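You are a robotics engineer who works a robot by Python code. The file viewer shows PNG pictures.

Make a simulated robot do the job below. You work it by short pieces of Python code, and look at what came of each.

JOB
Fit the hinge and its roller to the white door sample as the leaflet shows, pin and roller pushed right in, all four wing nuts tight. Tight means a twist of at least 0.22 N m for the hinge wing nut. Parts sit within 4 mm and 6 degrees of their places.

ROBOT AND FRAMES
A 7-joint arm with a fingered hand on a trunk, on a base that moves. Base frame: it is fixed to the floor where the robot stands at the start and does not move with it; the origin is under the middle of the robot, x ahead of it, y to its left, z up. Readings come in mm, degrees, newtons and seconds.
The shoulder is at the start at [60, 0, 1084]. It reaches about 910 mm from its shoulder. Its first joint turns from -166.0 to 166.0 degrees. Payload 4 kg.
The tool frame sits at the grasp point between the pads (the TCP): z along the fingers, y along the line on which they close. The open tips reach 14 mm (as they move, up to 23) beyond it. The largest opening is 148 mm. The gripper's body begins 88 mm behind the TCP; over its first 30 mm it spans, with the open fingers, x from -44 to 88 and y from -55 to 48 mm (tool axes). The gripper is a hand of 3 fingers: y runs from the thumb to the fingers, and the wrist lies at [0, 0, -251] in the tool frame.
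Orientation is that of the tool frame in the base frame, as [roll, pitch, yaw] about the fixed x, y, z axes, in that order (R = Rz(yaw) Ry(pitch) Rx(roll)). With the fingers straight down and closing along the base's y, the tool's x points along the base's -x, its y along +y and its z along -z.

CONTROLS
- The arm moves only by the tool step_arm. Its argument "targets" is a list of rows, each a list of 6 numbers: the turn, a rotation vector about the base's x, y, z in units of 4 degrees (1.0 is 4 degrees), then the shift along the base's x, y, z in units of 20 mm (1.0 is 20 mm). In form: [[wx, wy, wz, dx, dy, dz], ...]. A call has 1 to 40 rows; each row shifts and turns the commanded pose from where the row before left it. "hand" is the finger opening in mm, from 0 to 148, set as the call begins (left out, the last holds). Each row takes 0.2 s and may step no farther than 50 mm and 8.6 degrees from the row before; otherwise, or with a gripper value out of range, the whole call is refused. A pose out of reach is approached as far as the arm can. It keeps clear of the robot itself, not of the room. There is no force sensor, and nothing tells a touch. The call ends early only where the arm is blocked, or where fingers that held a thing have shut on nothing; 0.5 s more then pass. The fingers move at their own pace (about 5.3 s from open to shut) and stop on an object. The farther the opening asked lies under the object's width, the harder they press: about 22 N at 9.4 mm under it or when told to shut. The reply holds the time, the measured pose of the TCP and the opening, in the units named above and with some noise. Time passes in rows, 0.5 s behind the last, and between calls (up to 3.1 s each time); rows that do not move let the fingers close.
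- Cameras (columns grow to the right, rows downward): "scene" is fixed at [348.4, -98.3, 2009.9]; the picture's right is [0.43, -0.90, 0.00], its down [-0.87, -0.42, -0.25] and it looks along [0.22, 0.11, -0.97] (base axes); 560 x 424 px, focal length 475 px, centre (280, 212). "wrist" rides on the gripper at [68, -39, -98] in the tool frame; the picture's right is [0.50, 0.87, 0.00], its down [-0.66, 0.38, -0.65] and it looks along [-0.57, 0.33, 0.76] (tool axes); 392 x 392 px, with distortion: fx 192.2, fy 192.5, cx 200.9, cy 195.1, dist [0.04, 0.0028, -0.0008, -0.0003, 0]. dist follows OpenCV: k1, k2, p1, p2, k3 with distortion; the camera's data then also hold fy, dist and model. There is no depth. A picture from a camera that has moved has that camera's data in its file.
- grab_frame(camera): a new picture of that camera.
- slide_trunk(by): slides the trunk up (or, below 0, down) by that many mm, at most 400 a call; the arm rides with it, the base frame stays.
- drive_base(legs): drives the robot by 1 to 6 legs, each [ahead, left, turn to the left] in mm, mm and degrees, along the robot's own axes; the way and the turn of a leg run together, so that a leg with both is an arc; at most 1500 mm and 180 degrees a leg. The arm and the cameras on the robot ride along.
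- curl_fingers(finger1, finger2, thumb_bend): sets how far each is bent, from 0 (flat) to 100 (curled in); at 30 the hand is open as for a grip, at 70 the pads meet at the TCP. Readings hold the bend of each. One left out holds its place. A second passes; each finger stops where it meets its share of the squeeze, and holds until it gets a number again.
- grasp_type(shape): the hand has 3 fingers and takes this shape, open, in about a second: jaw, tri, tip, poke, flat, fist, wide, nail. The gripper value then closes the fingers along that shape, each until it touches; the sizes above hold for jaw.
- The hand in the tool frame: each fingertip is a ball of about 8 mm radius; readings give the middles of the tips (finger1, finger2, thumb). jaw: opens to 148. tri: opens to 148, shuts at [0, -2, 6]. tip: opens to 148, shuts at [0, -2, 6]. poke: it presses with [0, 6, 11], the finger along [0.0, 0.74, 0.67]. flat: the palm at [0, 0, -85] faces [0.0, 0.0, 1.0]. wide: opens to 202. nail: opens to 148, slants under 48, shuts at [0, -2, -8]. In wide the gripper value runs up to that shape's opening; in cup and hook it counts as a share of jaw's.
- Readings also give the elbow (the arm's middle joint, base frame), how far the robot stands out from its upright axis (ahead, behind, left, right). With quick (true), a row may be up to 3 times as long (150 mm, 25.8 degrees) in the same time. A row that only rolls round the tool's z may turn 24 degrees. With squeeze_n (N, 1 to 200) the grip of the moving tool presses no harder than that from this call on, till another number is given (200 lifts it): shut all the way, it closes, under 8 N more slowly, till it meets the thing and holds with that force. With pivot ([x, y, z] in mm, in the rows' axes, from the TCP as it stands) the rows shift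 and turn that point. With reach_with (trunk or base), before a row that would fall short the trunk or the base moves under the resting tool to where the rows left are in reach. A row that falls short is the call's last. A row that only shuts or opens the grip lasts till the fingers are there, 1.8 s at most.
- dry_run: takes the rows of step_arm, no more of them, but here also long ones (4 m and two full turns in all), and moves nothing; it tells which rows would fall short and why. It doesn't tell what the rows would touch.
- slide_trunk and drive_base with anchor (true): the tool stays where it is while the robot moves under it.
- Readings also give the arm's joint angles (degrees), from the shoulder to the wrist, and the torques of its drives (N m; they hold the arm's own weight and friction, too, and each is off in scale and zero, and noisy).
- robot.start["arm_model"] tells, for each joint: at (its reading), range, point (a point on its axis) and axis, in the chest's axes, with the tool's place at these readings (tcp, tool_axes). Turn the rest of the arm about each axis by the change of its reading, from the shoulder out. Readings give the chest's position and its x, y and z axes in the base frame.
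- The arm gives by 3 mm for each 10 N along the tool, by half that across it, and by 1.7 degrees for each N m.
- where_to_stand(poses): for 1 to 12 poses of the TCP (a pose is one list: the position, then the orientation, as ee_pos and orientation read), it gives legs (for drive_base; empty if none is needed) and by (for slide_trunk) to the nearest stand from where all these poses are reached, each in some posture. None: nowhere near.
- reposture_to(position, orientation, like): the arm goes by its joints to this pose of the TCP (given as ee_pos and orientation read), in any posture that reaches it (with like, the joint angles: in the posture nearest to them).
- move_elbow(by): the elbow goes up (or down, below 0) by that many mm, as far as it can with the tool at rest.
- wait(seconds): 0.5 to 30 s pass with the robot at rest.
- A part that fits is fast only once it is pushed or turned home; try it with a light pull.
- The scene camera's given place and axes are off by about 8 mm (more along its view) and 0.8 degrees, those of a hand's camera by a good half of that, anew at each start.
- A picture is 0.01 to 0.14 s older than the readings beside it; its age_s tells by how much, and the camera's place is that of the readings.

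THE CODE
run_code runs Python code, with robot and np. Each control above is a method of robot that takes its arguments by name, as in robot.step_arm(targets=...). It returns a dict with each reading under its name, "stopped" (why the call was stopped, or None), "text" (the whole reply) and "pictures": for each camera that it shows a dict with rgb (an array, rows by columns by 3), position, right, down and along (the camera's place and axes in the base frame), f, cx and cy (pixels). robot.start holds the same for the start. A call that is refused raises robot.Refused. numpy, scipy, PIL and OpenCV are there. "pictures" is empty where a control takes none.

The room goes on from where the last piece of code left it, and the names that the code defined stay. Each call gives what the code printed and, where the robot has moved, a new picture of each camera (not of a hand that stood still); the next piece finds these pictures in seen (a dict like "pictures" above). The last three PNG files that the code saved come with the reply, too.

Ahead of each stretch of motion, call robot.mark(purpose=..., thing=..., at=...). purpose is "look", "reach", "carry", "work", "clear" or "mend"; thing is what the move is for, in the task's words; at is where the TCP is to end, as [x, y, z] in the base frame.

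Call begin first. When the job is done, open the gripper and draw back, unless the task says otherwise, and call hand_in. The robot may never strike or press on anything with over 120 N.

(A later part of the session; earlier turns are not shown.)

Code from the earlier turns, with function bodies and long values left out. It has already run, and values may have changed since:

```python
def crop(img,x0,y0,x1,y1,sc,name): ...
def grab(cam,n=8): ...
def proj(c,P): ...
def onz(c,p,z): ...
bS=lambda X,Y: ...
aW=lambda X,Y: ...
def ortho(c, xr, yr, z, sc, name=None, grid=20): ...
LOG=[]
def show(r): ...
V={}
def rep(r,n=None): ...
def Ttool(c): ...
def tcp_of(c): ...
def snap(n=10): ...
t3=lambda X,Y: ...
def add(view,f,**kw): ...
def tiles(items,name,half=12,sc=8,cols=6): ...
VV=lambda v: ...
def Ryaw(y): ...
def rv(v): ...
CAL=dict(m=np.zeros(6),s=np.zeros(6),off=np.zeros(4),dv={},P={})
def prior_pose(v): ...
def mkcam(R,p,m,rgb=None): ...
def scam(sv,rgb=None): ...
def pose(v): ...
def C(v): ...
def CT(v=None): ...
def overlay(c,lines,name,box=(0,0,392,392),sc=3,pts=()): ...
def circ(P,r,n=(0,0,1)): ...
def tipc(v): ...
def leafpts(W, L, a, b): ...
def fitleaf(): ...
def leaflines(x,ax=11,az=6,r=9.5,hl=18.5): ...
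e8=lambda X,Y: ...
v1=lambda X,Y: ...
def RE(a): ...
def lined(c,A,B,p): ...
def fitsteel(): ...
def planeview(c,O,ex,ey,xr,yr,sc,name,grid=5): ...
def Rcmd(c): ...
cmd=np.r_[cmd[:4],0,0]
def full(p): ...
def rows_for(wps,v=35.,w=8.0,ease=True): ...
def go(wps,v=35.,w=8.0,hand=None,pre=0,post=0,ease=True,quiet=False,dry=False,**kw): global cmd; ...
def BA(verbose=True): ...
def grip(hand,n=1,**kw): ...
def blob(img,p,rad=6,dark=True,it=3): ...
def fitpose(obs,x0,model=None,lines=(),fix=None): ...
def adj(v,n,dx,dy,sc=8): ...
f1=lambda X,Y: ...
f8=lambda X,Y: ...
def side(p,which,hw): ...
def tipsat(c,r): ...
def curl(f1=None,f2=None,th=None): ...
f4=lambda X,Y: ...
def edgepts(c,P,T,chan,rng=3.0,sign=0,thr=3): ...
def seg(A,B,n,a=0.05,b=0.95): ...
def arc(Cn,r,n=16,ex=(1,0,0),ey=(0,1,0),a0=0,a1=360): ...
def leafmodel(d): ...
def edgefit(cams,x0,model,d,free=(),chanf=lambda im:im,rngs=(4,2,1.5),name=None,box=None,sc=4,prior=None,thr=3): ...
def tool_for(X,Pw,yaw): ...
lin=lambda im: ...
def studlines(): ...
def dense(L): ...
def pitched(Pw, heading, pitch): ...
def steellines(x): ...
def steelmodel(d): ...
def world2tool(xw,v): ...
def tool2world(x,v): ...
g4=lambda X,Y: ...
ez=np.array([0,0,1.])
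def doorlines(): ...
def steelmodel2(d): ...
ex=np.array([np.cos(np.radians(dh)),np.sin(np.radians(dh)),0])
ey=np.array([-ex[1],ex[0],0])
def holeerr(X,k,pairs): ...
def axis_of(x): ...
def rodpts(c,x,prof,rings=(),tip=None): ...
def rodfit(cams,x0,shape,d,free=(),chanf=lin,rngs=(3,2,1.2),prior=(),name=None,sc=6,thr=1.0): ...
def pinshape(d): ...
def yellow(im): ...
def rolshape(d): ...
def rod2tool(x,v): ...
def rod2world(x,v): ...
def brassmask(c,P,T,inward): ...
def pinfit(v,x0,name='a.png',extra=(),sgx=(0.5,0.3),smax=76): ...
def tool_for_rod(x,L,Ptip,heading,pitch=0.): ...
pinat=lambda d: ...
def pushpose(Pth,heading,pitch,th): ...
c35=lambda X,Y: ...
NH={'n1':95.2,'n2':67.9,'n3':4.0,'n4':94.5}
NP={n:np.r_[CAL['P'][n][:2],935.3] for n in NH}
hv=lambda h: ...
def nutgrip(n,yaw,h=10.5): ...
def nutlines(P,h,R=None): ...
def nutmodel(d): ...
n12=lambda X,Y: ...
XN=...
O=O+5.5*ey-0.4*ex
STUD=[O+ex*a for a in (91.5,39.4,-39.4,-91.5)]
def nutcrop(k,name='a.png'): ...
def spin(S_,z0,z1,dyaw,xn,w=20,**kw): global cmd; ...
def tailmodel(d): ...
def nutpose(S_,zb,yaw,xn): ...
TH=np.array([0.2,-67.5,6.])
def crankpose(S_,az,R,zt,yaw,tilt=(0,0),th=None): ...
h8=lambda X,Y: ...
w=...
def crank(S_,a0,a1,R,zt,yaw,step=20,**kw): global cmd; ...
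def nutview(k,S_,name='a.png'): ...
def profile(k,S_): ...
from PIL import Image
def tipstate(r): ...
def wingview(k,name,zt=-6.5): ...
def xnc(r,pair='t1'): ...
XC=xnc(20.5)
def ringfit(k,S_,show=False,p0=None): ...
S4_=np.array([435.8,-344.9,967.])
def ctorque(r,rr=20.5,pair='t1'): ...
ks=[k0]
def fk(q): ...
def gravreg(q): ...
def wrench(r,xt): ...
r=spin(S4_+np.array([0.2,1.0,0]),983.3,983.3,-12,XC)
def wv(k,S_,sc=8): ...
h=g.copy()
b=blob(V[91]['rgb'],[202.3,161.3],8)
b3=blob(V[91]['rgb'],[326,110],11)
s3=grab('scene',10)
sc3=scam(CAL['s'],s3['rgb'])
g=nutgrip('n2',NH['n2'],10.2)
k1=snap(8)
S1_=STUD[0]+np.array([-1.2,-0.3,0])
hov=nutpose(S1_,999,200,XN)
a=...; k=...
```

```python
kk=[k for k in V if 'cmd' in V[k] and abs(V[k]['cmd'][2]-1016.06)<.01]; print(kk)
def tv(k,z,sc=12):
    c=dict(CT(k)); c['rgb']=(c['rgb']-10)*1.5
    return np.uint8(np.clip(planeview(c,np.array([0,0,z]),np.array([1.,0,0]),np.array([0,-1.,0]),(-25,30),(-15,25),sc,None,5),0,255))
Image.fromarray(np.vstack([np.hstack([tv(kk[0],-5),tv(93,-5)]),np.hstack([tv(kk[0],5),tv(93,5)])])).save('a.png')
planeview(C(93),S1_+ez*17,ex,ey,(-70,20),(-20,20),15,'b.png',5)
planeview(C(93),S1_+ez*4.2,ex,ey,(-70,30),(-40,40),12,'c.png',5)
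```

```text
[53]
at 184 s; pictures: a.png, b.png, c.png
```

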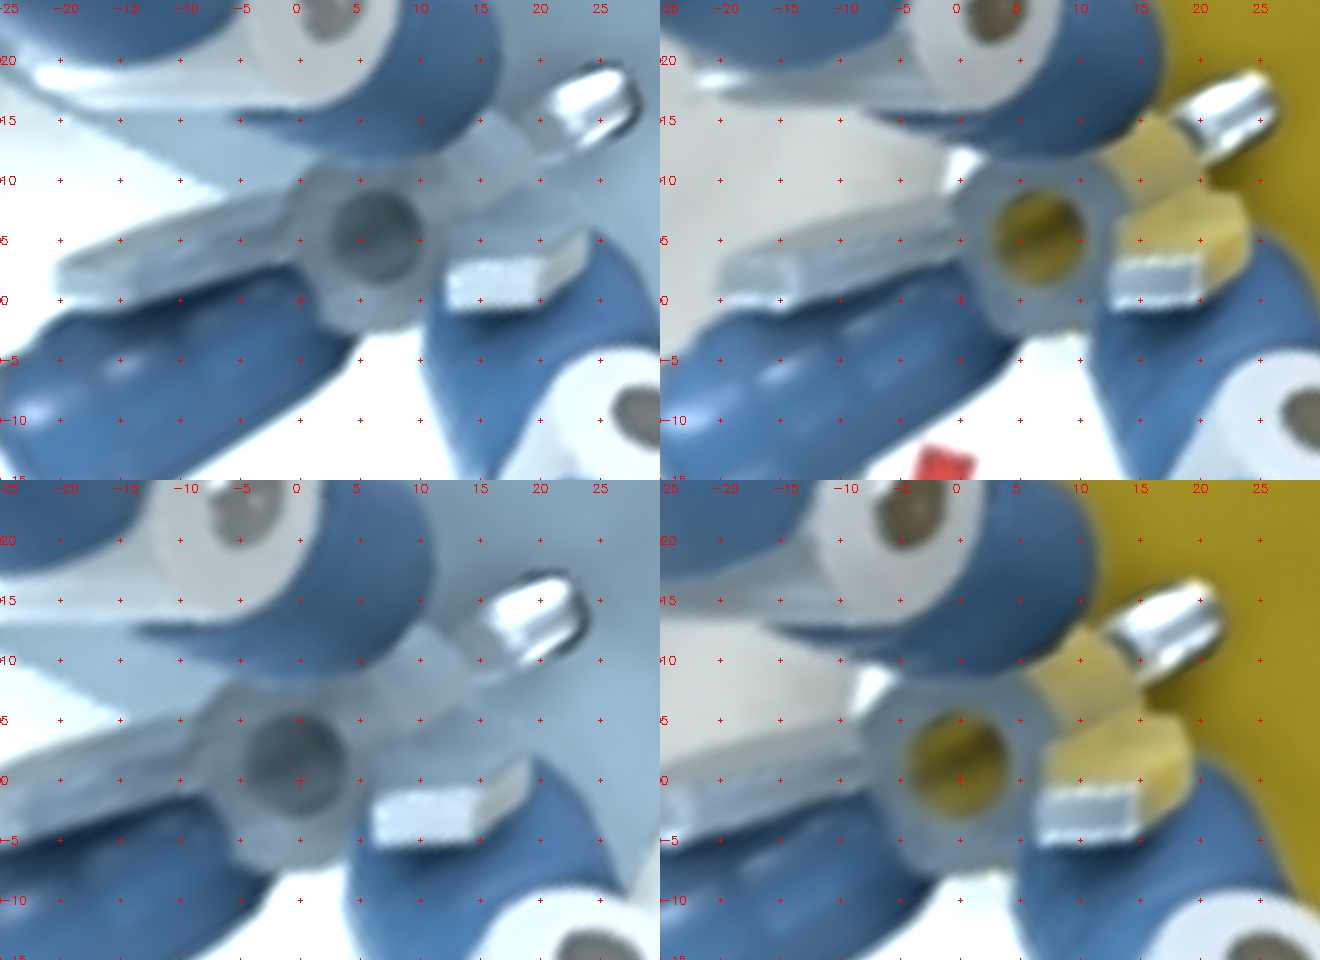

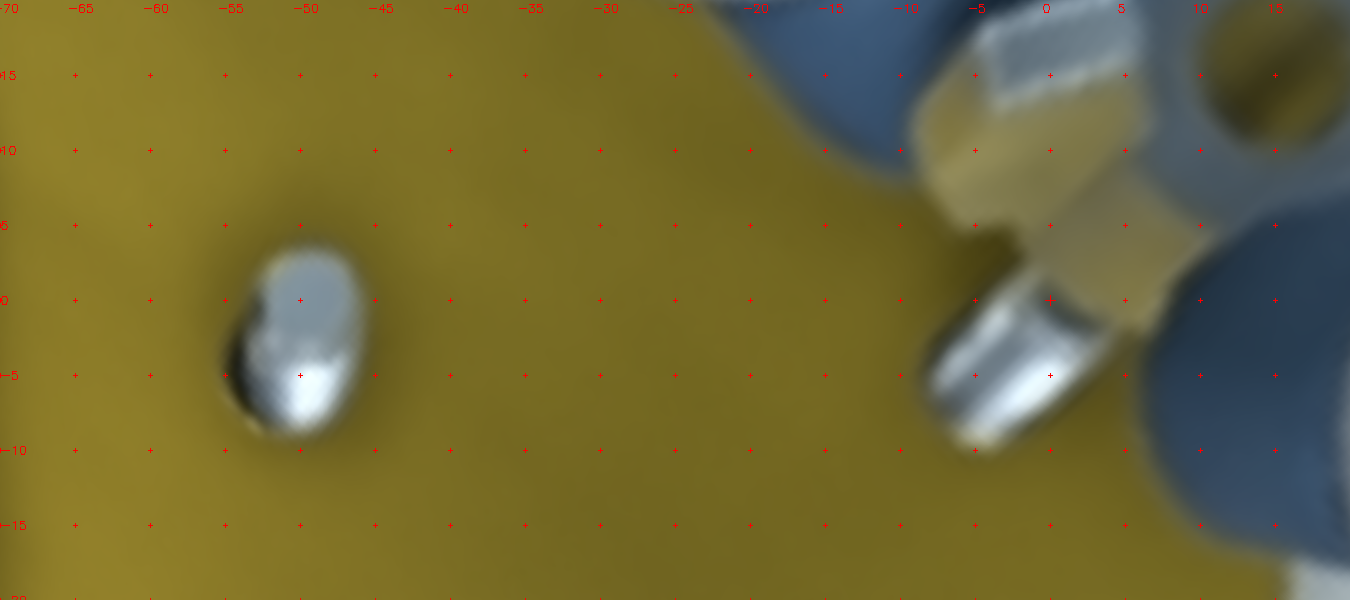

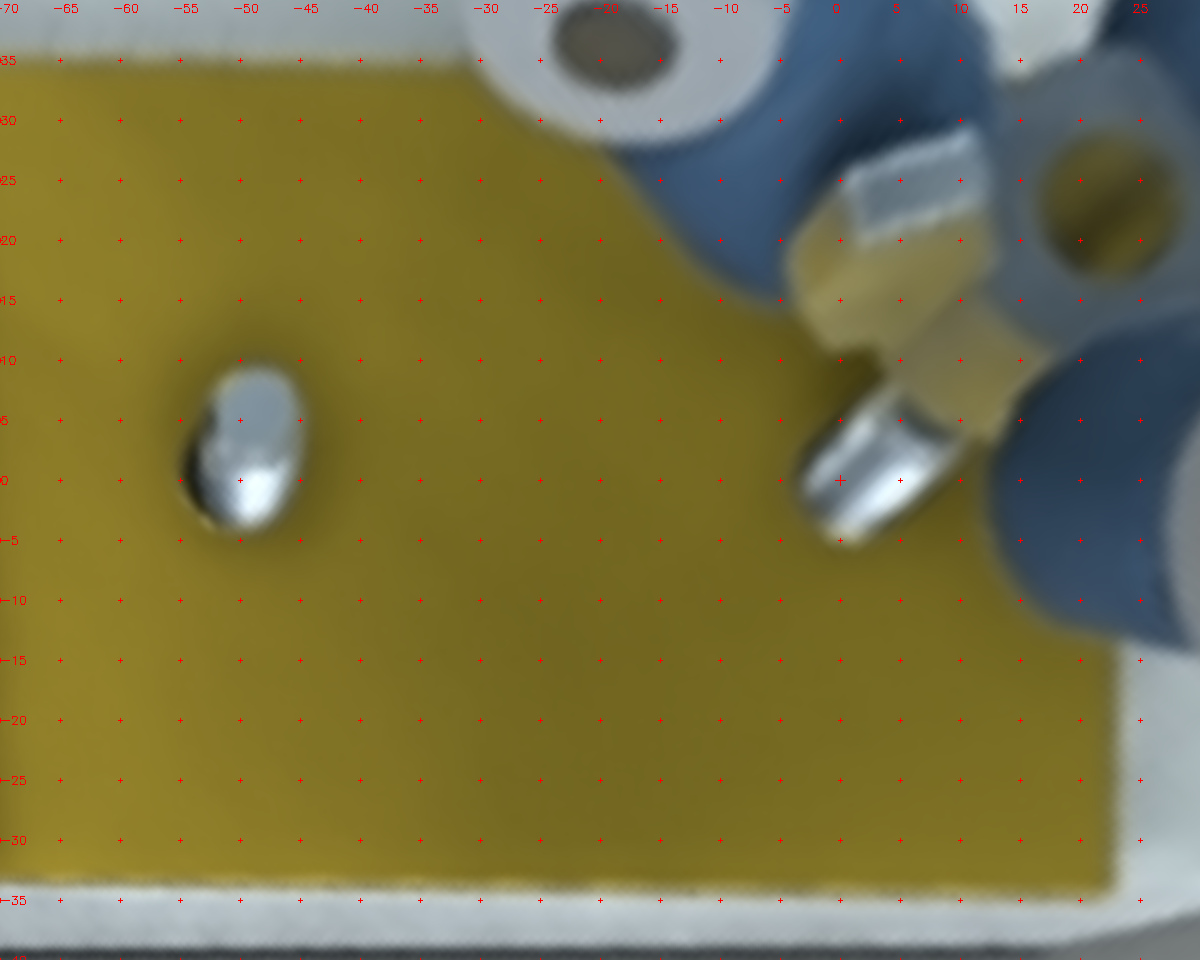

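```python
S1_=S1_+np.array([1.4,0.4,0])
r=go([nutpose(S1_,990,200,XN),nutpose(S1_,980,200,XN)],v=6); w=wrench(r,XN); print(w)
k=snap(6); crop(V[k]['rgb'],130,110,270,250,7,'a.png')
if w[2]>-6:
    r=go([nutpose(S1_,973.3,200,XN),nutpose(S1_,972.5,185.45,XN)],v=3,w=7); print(wrench(r,XN))
    k=snap(6); crop(V[k]['rgb'],130,110,270,250,7,'b.png')
for i in range(66,74): print(i,LOG[i]['cmd'][2],LOG[i]['ee_pos'][2],wrench(LOG[i],XN))
```

```text
rows 4 t 184.7 stop None 
 cmd [ 618.98 -324.71  997.36  200.07    0.      0.  ] ee [616.9, -325.0, 998.5] [179.9, 0.3, -160.0] gap 12.2 bend [67.0, 67.0, 67.0] 
 tips [[12.1, 7.1, 6.0], [-13.1, 6.1, 6.0], [0.0, -15.7, 8.0]] 
 q [21.6, 37.5, -13.9, 74.2, 9.4, 69.2, -146.1] tau [0.47, -23.01, -0.93, -9.02, 0.12, 0.04, -0.08]
Traceback (most recent call last):
  File "code111", line 2, in <module>
    r=go([nutpose(S1_,990,200,XN),nutpose(S1_,980,200,XN)],v=6); w=wrench(r,XN); print(w)
                                                                   ~~~~~~^^^^^^
  File "code105", line 7, in wrench
    q=r['joint angles']; A,P,T,Rt,Rs=fk(q); X=T+Rt@np.array(xt,float)
                                                ~~^~~~~~~~~~~~~~~~~~~
ValueError: matmul: Input operand 1 has a mismatch in its core dimension 0, with gufunc signature (n?,k),(k,m?)->(n?,m?) (size 10 is different from 3)
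at 185 s; pictures: scene, wrist
```

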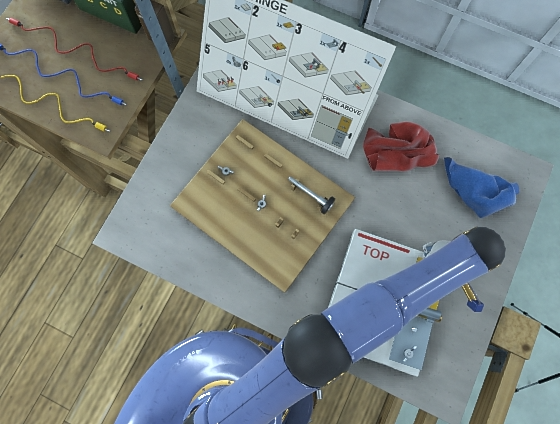

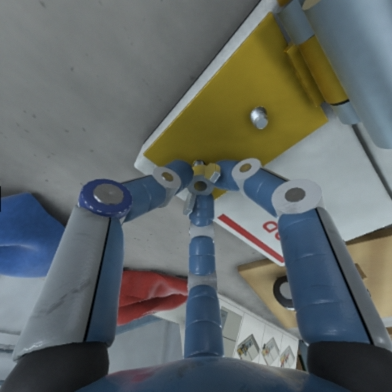

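```python
XN=np.array(XN[:3]); print(wrench(LOG[-1],XN),wrench(LOG[-2],XN))
k=snap(8); Image.fromarray(np.vstack([np.hstack([tv(93,-5),tv(k,-5)]),np.hstack([tv(93,5),tv(k,5)])])).save('a.png')
for i in range(66,74): print(i,LOG[i]['cmd'][2],LOG[i]['ee_pos'][2],wrench(LOG[i],XN))
```

```text
[ 0.02  0.22 -0.63  0.02 -0.01  0.05] [ 0.11  0.13  0.58  0.   -0.   -0.03]
view 94
66 1016.0592971744705 1015.0 [-0.09 -0.05  0.87 -0.02  0.01 -0.02]
67 997.0592971744705 998.5 [-0.08  0.16 -5.53 -0.01 -0.   -0.01]
68 997.8592971744705 996.6 [ 0.16 -0.38  0.18 -0.    0.01 -0.02]
69 996.3592971744705 995.5 [-0.53  1.26 -1.96  0.    0.01  0.04]
70 999.8592971744705 999.1 [ 0.29  0.12  0.86  0.   -0.01 -0.02]
71 993.3592971744705 994.3 [ 1.04  1.33 -1.03 -0.    0.   -0.02]
72 990.3592971744705 990.6 [ 0.61  2.51 -0.72 -0.    0.   -0.  ]
73 989.5592971744705 990.7 [ 3.65  2.96 -0.95  0.01 -0.01 -0.03]
at 185 s; pictures: a.png
```

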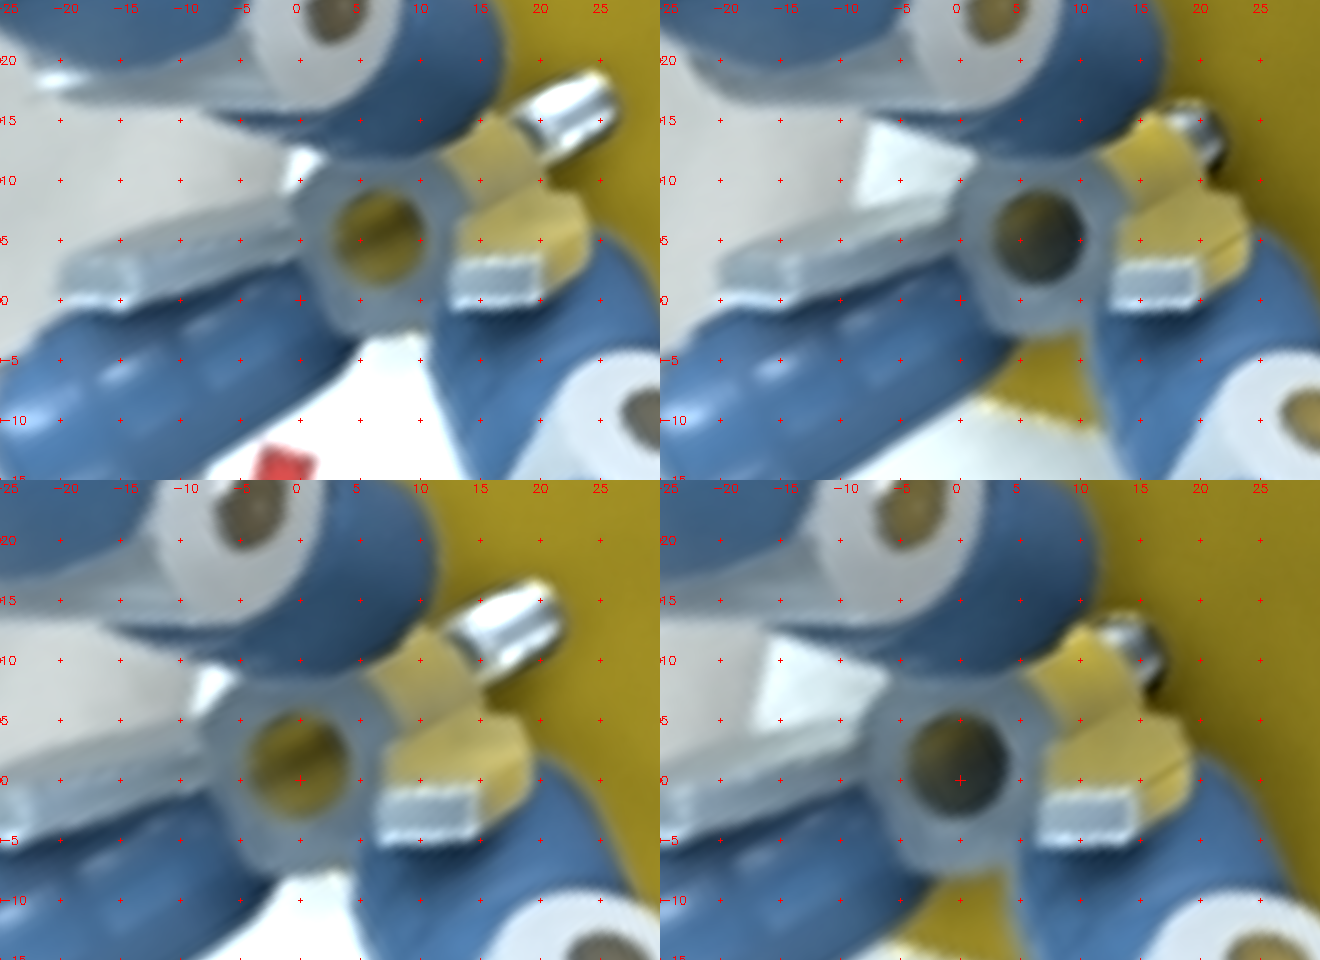

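```python
r=go([nutpose(S1_,972.6,200,XN)],v=3); print(wrench(r,XN)); ka=snap(8)
robot.mark(purpose="work",thing="wing nut on the far outer stud",at=[float(x) for x in cmd[:3]])
r=spin(S1_,972.6,972.3,-14.55,XN,w=8); print(wrench(r,XN)); k=snap(8)
Image.fromarray(np.vstack([np.hstack([tv(ka,-5),tv(k,-5)]),np.hstack([tv(ka,5),tv(k,5)])])).save('a.png')
kk=[j for j in V if 'cmd' in V[j] and j<63 and j>53]; print([(j,V[j]['cmd'][2:4].round(1)) for j in kk])
Image.fromarray(np.vstack([np.hstack([tv(58,5),tv(59,5)]),np.hstack([tv(60,5),tv(61,5)])])).save('b.png')
```

```text
rows 3 t 185.7 stop None 
 cmd [ 618.98 -324.71  989.96  200.07    0.      0.  ] ee [619.5, -325.4, 991.0] [179.9, 0.3, -160.0] gap 12.2 bend [67.0, 67.0, 67.0] 
 tips [[12.1, 7.1, 6.0], [-13.1, 6.1, 6.0], [0.0, -15.7, 8.0]] 
 q [21.6, 38.0, -13.7, 74.7, 9.4, 68.2, -146.0] tau [-0.14, -24.57, -0.76, -9.11, 0.17, 0.08, -0.02]
[-0.01  0.66  0.91  0.01 -0.   -0.  ]
view 95
rows 2 t 186.4 stop None 
 cmd [ 619.49 -324.75  989.66  185.52    0.      0.  ] ee [618.8, -324.2, 990.3] [-179.9, 0.4, -174.4] gap 12.1 bend [67.0, 68.0, 67.0] 
 tips [[12.9, 6.5, 5.8], [-10.9, 5.6, 5.7], [0.0, -15.7, 8.0]] 
 q [19.8, 38.3, -16.4, 74.8, 11.1, 68.1, -132.6] tau [-0.89, -23.23, -1.41, -8.28, 0.19, 0.06, 0.01]
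[ 0.06  0.55 -1.48  0.01 -0.01 -0.03]
view 96
[(54, array([997.1, 215.1])), (55, array([997.9,  95.1])), (56, array([ 996.4, -120.9])), (57, array([ 999.9, -120.9])), (58, array([ 993.4, -120.9])), (59, array([ 990.4, -120.9])), (60, array([ 989.6, -140.9])), (61, array([993.6, 185.5])), (62, array([993.6, 185.5]))]
at 186 s; pictures: scene, wrist, a.png, b.png
```

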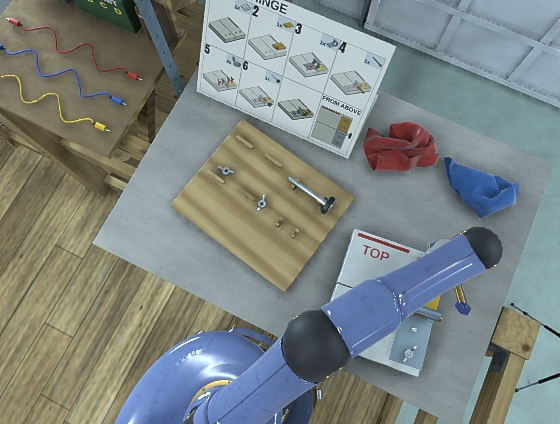

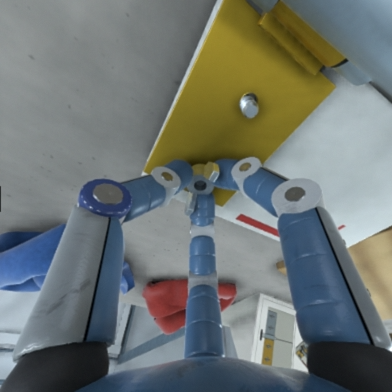

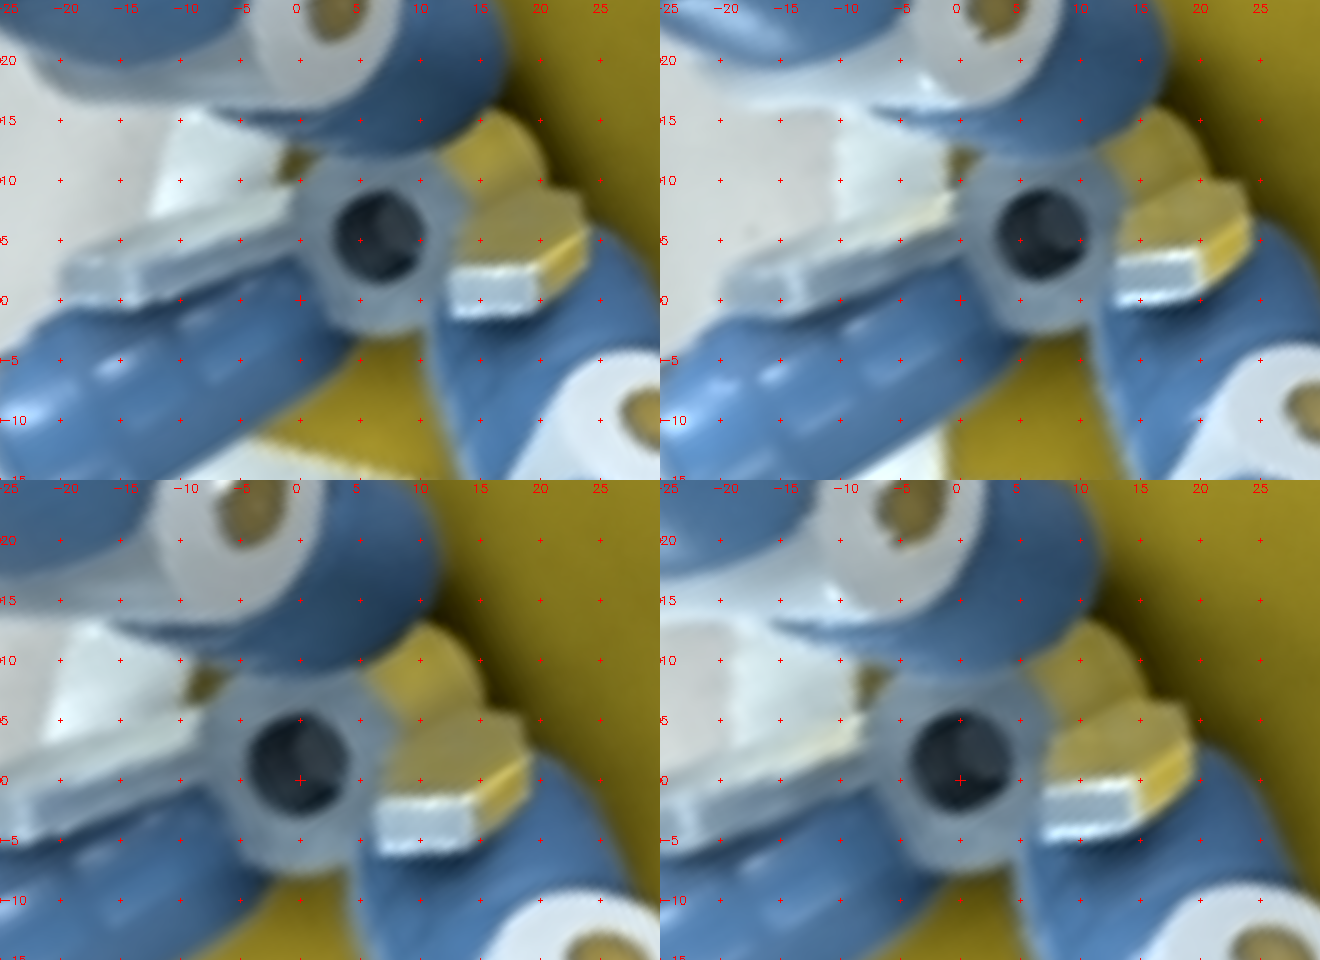

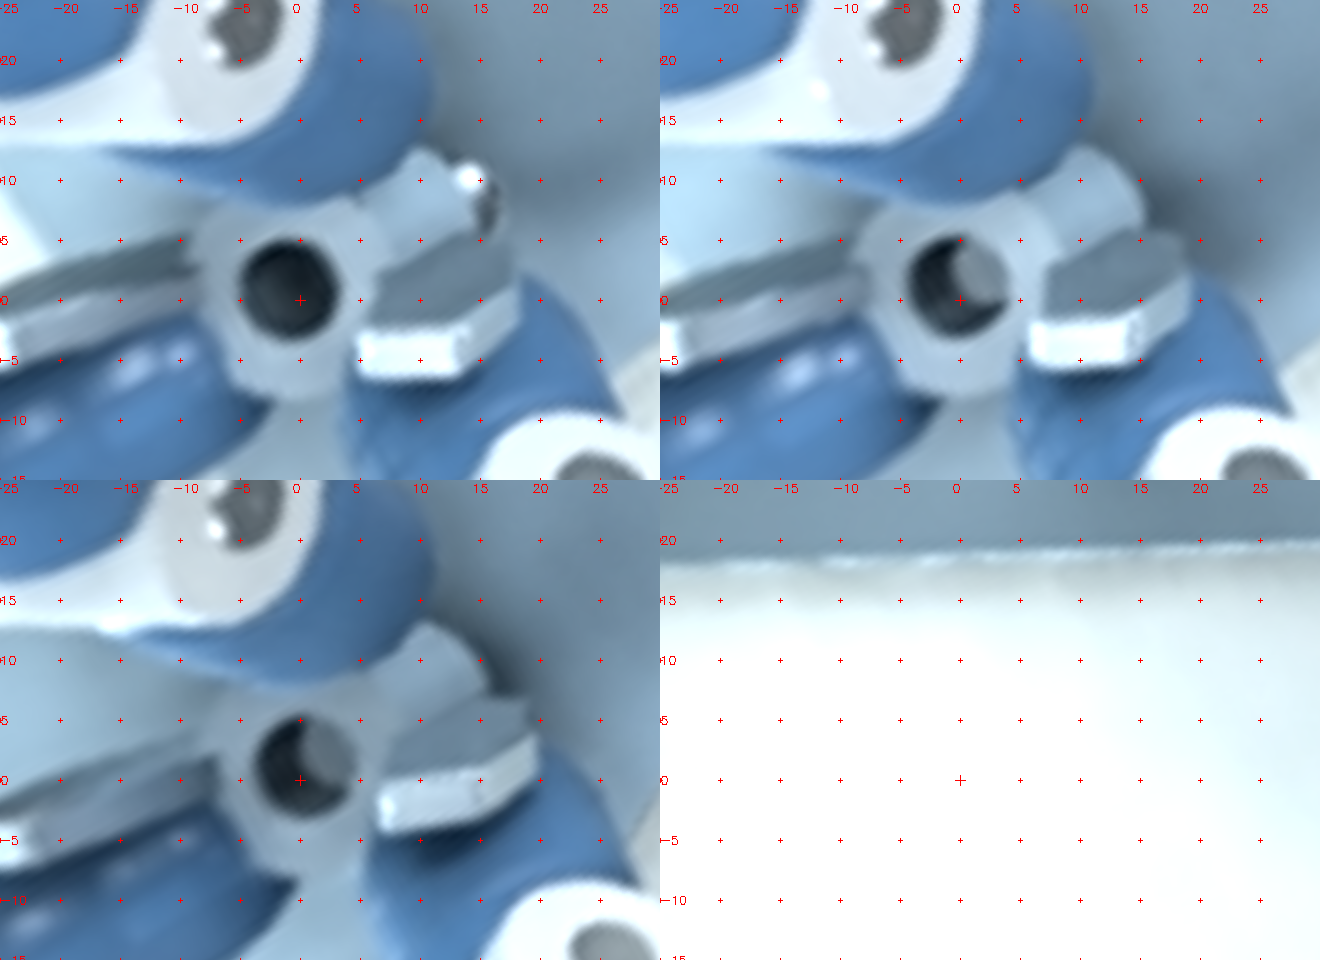

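```python
def tocrank(S_,az,yaw,R=19.5,zt=987.):
    global cmd
    p=crankpose(S_,az,R,zt,yaw); n=18
    Q=np.array([cmd]*3+[cmd+(p-cmd)*u for u in np.linspace(0,1,n+1)[1:]]); D=np.diff(Q,axis=0)
    r=robot.step_arm(targets=[[0,0,float(q[3]/4),float(q[0]/20),float(q[1]/20),float(q[2]/20)] for q in D],hand=120.,squeeze_n=22); cmd=Q[-1]; r['cmd']=cmd.copy(); LOG.append(r); rep(r,len(D))
    if r['stopped']: print(r['text']); raise RuntimeError('stopped')
    return r
r=tocrank(S1_,275,185.45); k=snap(8); print(ringfit(k,S1_)); nutview(k,S1_,'a.png')
```

```text
rows 20 t 192.5 stop None 
 cmd [ 614.57 -278.96  993.06  185.52    0.      0.  ] ee [613.0, -279.2, 995.1] [-179.9, 0.4, -174.3] gap 119.2 bend [38.0, 38.0, 38.0] 
 tips [[59.6, 33.7, 6.6], [-58.3, 33.5, 5.0], [-0.1, -68.3, 6.4]] 
 q [15.2, 33.3, -16.0, 82.4, 9.8, 65.2, -128.4] tau [-0.11, -22.42, -1.3, -8.9, -0.03, 0.0, 0.0]
view 97
(np.float64(0.20347530637905506), array([0.72, 0.1 , 3.66, 4.35, 2.98, 0.64]), array([138.37,  34.13,  71.45]))
slope [ 0.66 -0.06]
at 193 s; pictures: scene, wrist, a.png
```

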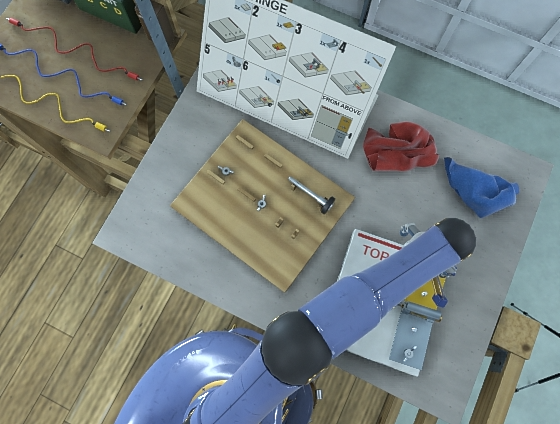

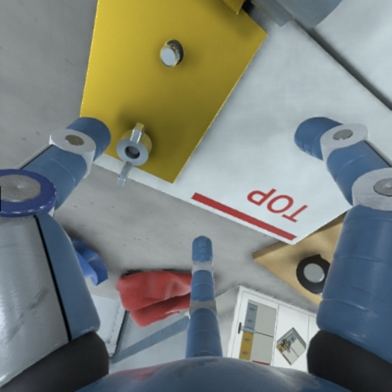

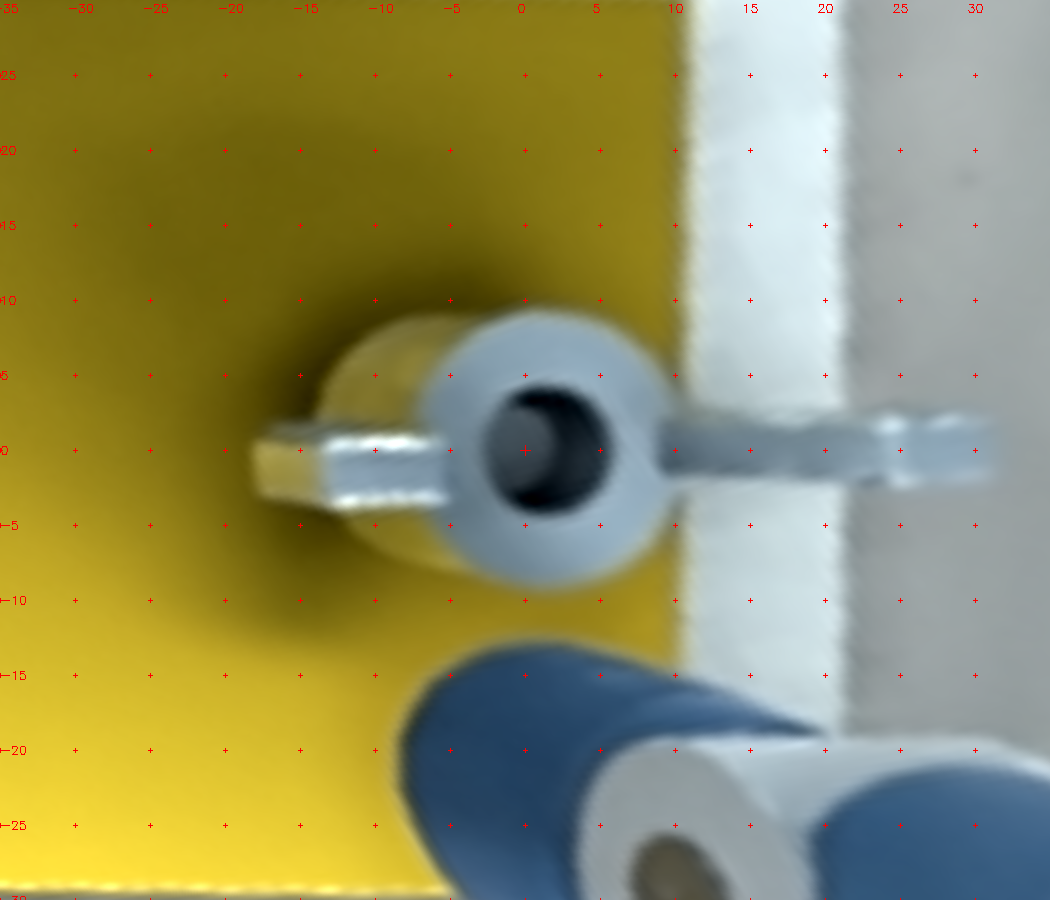

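```python
S1_=S1_+np.array([-0.4,0,0])
crank(S1_,275,-685,19,986,185.45,step=24); k=snap(8); print(ringfit(k,S1_),wrench(LOG[-1],TH)); nutview(k,S1_,'a.png')
```

```text
rows 40 t 201.0 stop None 
 cmd [ 628.03 -248.64  992.06  185.52    0.      0.  ] ee [627.4, -249.4, 993.3] [-180.0, 0.2, -174.8] gap 119.3 bend [38.0, 38.0, 38.0] 
 tips [[59.6, 33.7, 6.6], [-58.3, 33.5, 5.0], [0.0, -66.4, 5.5]] 
 q [11.2, 33.7, -16.6, 82.3, 10.1, 65.4, -124.7] tau [1.08, -23.59, -1.79, -9.44, -0.43, -0.41, -0.09]
view 98
(np.float64(0.15035370683134877), array([0.4 , 0.41, 1.26, 4.16, 3.05, 0.57]), array([208.72,  24.  , 201.89])) [ 0.46 -1.92  1.2  -0.   -0.    0.05]
slope [ 0.5  -0.34]
at 201 s; pictures: scene, wrist, a.png
```

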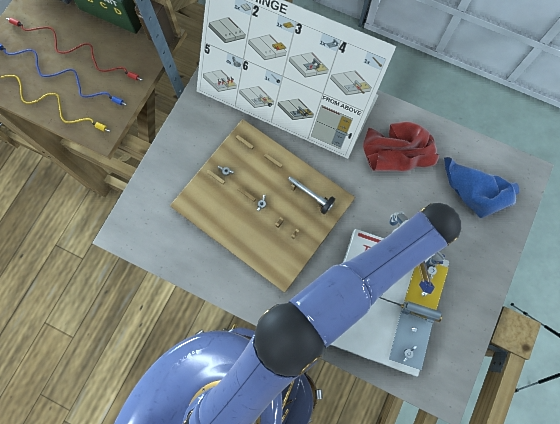

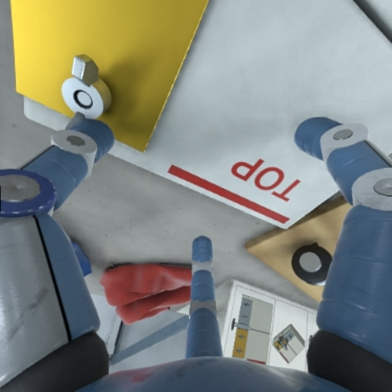

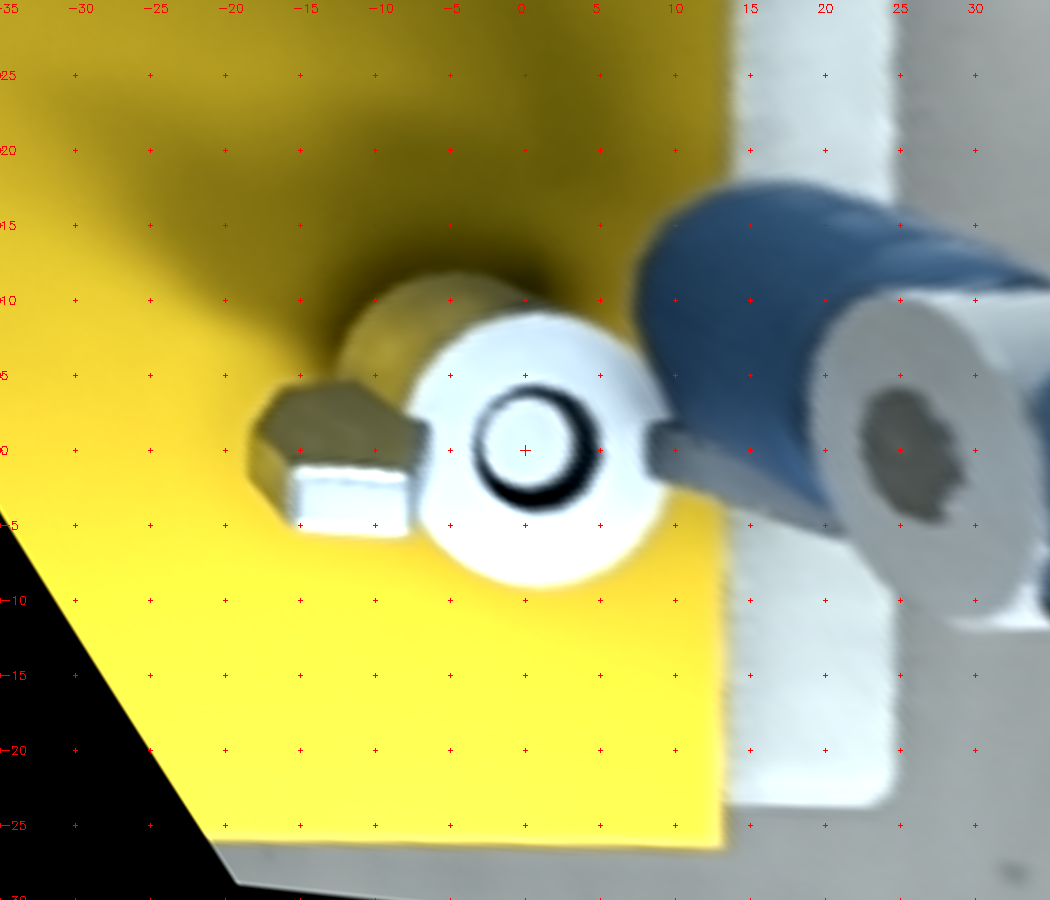

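```python
crank(S1_,-685,-1150,19,986,185.45,step=24); k=snap(8); print(ringfit(k,S1_),wrench(LOG[-1],TH)); nutview(k,S1_,'a.png')
```

```text
rows 20 t 205.5 stop None 
 cmd [ 618.97 -277.39  992.06  185.52    0.      0.  ] ee [619.1, -276.8, 993.0] [180.0, 0.4, -174.5] gap 119.7 bend [38.0, 38.0, 38.0] 
 tips [[59.6, 33.7, 6.6], [-58.3, 33.5, 5.0], [0.4, -70.8, 4.9]] 
 q [15.3, 34.0, -15.3, 81.4, 9.5, 65.7, -127.6] tau [0.65, -22.43, -1.77, -8.92, -0.36, 0.16, 0.06]
view 99
(np.float64(0.364695453301681), array([-1.49, -0.17,  0.03,  4.14,  3.03,  0.48]), array([128.42,  52.51, 134.21])) [-1.35 -0.85  0.73 -0.01  0.01  0.02]
slope [ 0.61 -0.08]
at 205 s; pictures: scene, wrist, a.png
```

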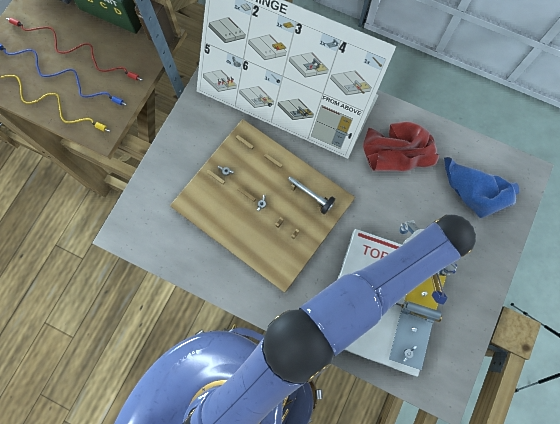

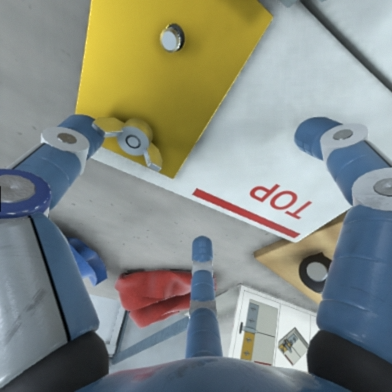

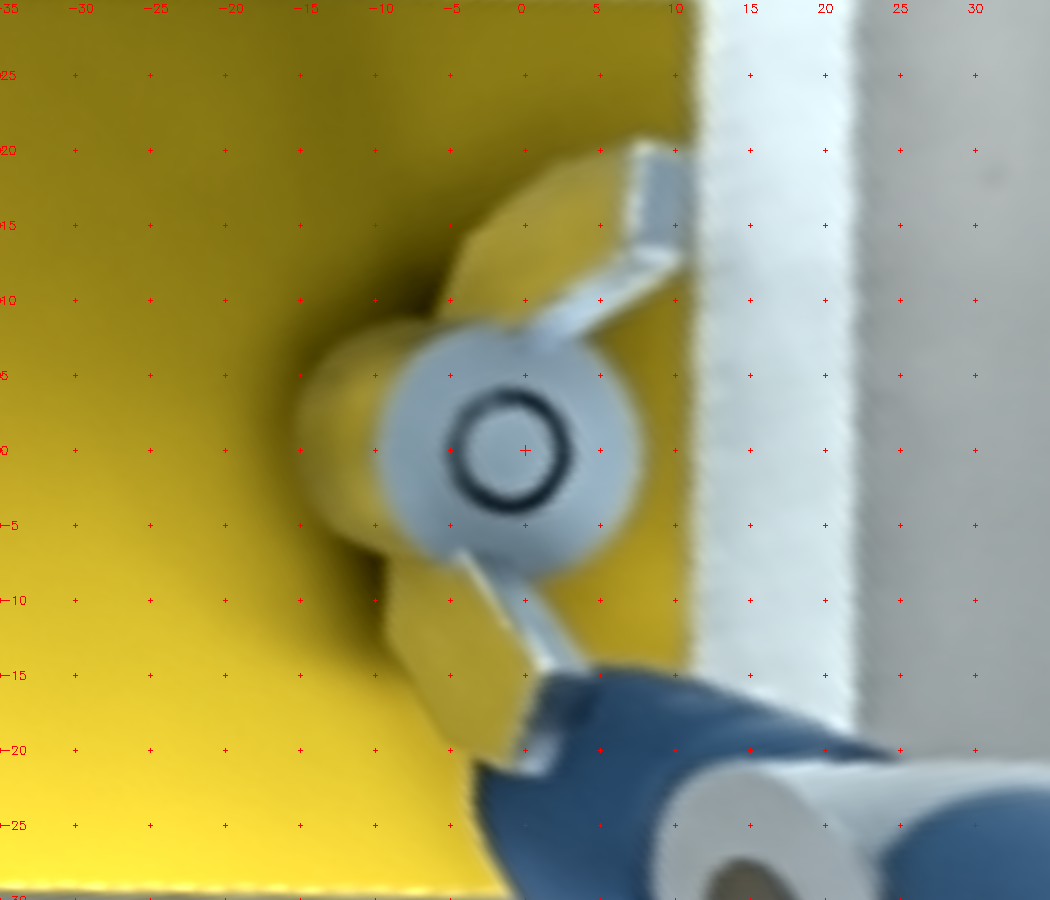

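```python
S1_=S1_+np.array([-0.4,0,0])
p=nutpose(S1_,983.0,182,XC)
go([p],v=5,w=3,hand=25,post=2); k0=snap(6)
r=spin(S1_,983,983,-108,XC,w=18); k1=snap(6); w=wrench(r,XC); print(w)
ks=[k0,k1]
while w[5]>-0.22 and len(ks)<7:
    d=30 if w[5]>-0.12 else 20
    r=spin(S1_,983,983,-d,XC,w=12); ks.append(snap(6)); w=wrench(r,XC); print(w)
Image.fromarray(np.hstack([wv(k,S1_,7) for k in ks[-4:]])).save('a.png')
```

```text
rows 13 t 208.6 stop None 
 cmd [ 626.97 -321.32  989.06  182.07    0.      0.  ] ee [627.1, -321.2, 991.0] [180.0, 0.1, -177.8] gap 25.6 bend [67.0, 67.0, 62.0] 
 tips [[11.7, 9.2, 3.9], [-13.1, 6.5, 4.2], [-0.2, -21.2, 5.0]] 
 q [18.6, 39.7, -17.7, 72.6, 11.9, 69.5, -128.8] tau [0.23, -23.47, -1.22, -8.33, 0.02, -0.03, -0.06]
view 100
rows 6 t 209.8 stop stopped in row 4: the held thing left the tool; the commanded pose is now the measured one 
 cmd [ 620.76 -336.69  989.06   74.07    0.      0.  ] ee [627.1, -333.3, 989.8] [179.9, 0.0, 112.8] gap 24.5 bend [63.0, 63.0, 64.0] 
 tips [[19.2, 9.9, 5.4], [-17.9, 11.1, 6.2], [-0.1, -22.1, 5.8]] 
 q [12.0, 43.3, -32.2, 70.6, 22.6, 72.2, -66.7] tau [-1.15, -25.08, -2.1, -8.32, 0.48, 0.07, 0.0]
time: 209.8
ee_pos: [627.1, -333.3, 989.8]
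orientation: [179.9, 0.0, 112.8]
finger_gap: 24.5
shape: jaw
bend: [63.0, 63.0, 64.0]
fingertips: [[19.2, 9.9, 5.4], [-17.9, 11.1, 6.2], [-0.1, -22.1, 5.8]]
joint angles: [12.0, 43.3, -32.2, 70.6, 22.6, 72.2, -66.7]
joint torques: [-1.15, -25.08, -2.1, -8.32, 0.48, 0.07, 0.0]
elbow: [386.7, -123.8, 1308.2]
joints allow a turn about the tool's z of: [260.0, -120.0]
trunk travel left (down, up): [-519.0, 71.0]
robot x, y, heading: [85.9, -48.5, -0.2]
stands out: [599.0, 340.0, 312.0, 335.0]
chest position: [84.6, -50.8, 1083.9]
chest axes: [[1.0, -0.0019, -0.0002], [0.0019, 1.0, -0.0001], [0.0002, 0.0001, 1.0]]
stopped in row 4: the held thing left the tool; the commanded pose is now the measured one
Traceback (most recent call last):
  File "code117", line 4, in <module>
    r=spin(S1_,983,983,-108,XC,w=18); k1=snap(6); w=wrench(r,XC); print(w)
  File "code81", line 9, in spin
    if r['stopped']: print(r['text']); raise RuntimeError('stopped')
                                       ^^^^^^^^^^^^^^^^^^^^^^^^^^^^^
RuntimeError: stopped
at 210 s; pictures: scene, wrist
```

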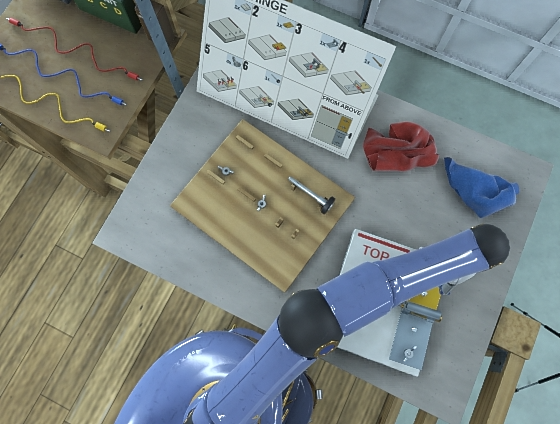

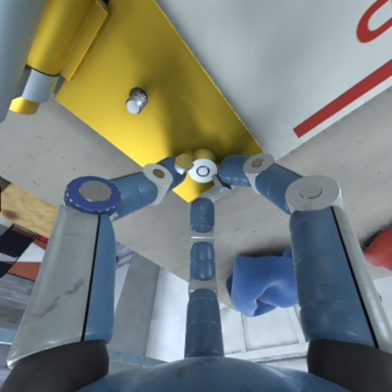

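```python
e=nutpose(S1_,983,112.9,XC); print(e,LOG[-1]['ee_pos'])
cmd=e.copy(); LOG[-1]['cmd']=cmd.copy()
k1=snap(8); print(ringfit(k1,S1_),ringfit(100,S1_),wrench(LOG[-1],XC),wrench(LOG[-2],XC))
Image.fromarray(np.hstack([wv(k,S1_,10) for k in (100,k1)])).save('a.png'); crop(V[k1]['rgb'],100,70,300,270,5,'b.png')
for k in range(81,90): print(k,onz(CT(k),proj(C(k),np.r_[S4_[:2]+ringfit(k,S4_)[1][:2],984.7]).ravel()[:2],6))
for k in (100,k1): print(k,onz(CT(k),proj(C(k),np.r_[S1_[:2]+ringfit(k,S1_)[1][:2],984.7]).ravel()[:2],6))
```

```text
[ 626.46 -332.93  989.06  112.97    0.      0.  ] [627.1, -333.3, 989.8]
view 101
(np.float64(0.4186465575674547), array([-1.01,  1.43,  0.01,  4.16,  3.04,  0.52]), array([212.3 ,  78.94, 209.26])) (np.float64(0.41580263618122243), array([-1.62, -1.65,  0.61,  4.04,  3.16,  0.56]), array([89.02, 35.94, 99.96])) [ 0.96  1.33 -0.2   0.01 -0.01 -0.01] [ 0.01 -0.09 -1.89  0.01 -0.    0.04]
81 [ 9.47 -4.79  6.  ]
82 [10.36 -4.06  6.  ]
83 [10.4  -5.08  6.  ]
84 [10.96 -5.71  6.  ]
85 [ 5.89 -4.13  6.  ]
86 [10.79 -7.03  6.  ]
87 [  4.64 -10.84   6.  ]
88 [ 2.75 -2.37  6.  ]
89 [10.21 -4.03  6.  ]
100 [ 9.87 -6.09  6.  ]
101 [10.21 -5.29  6.  ]
at 210 s; pictures: a.png, b.png
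```

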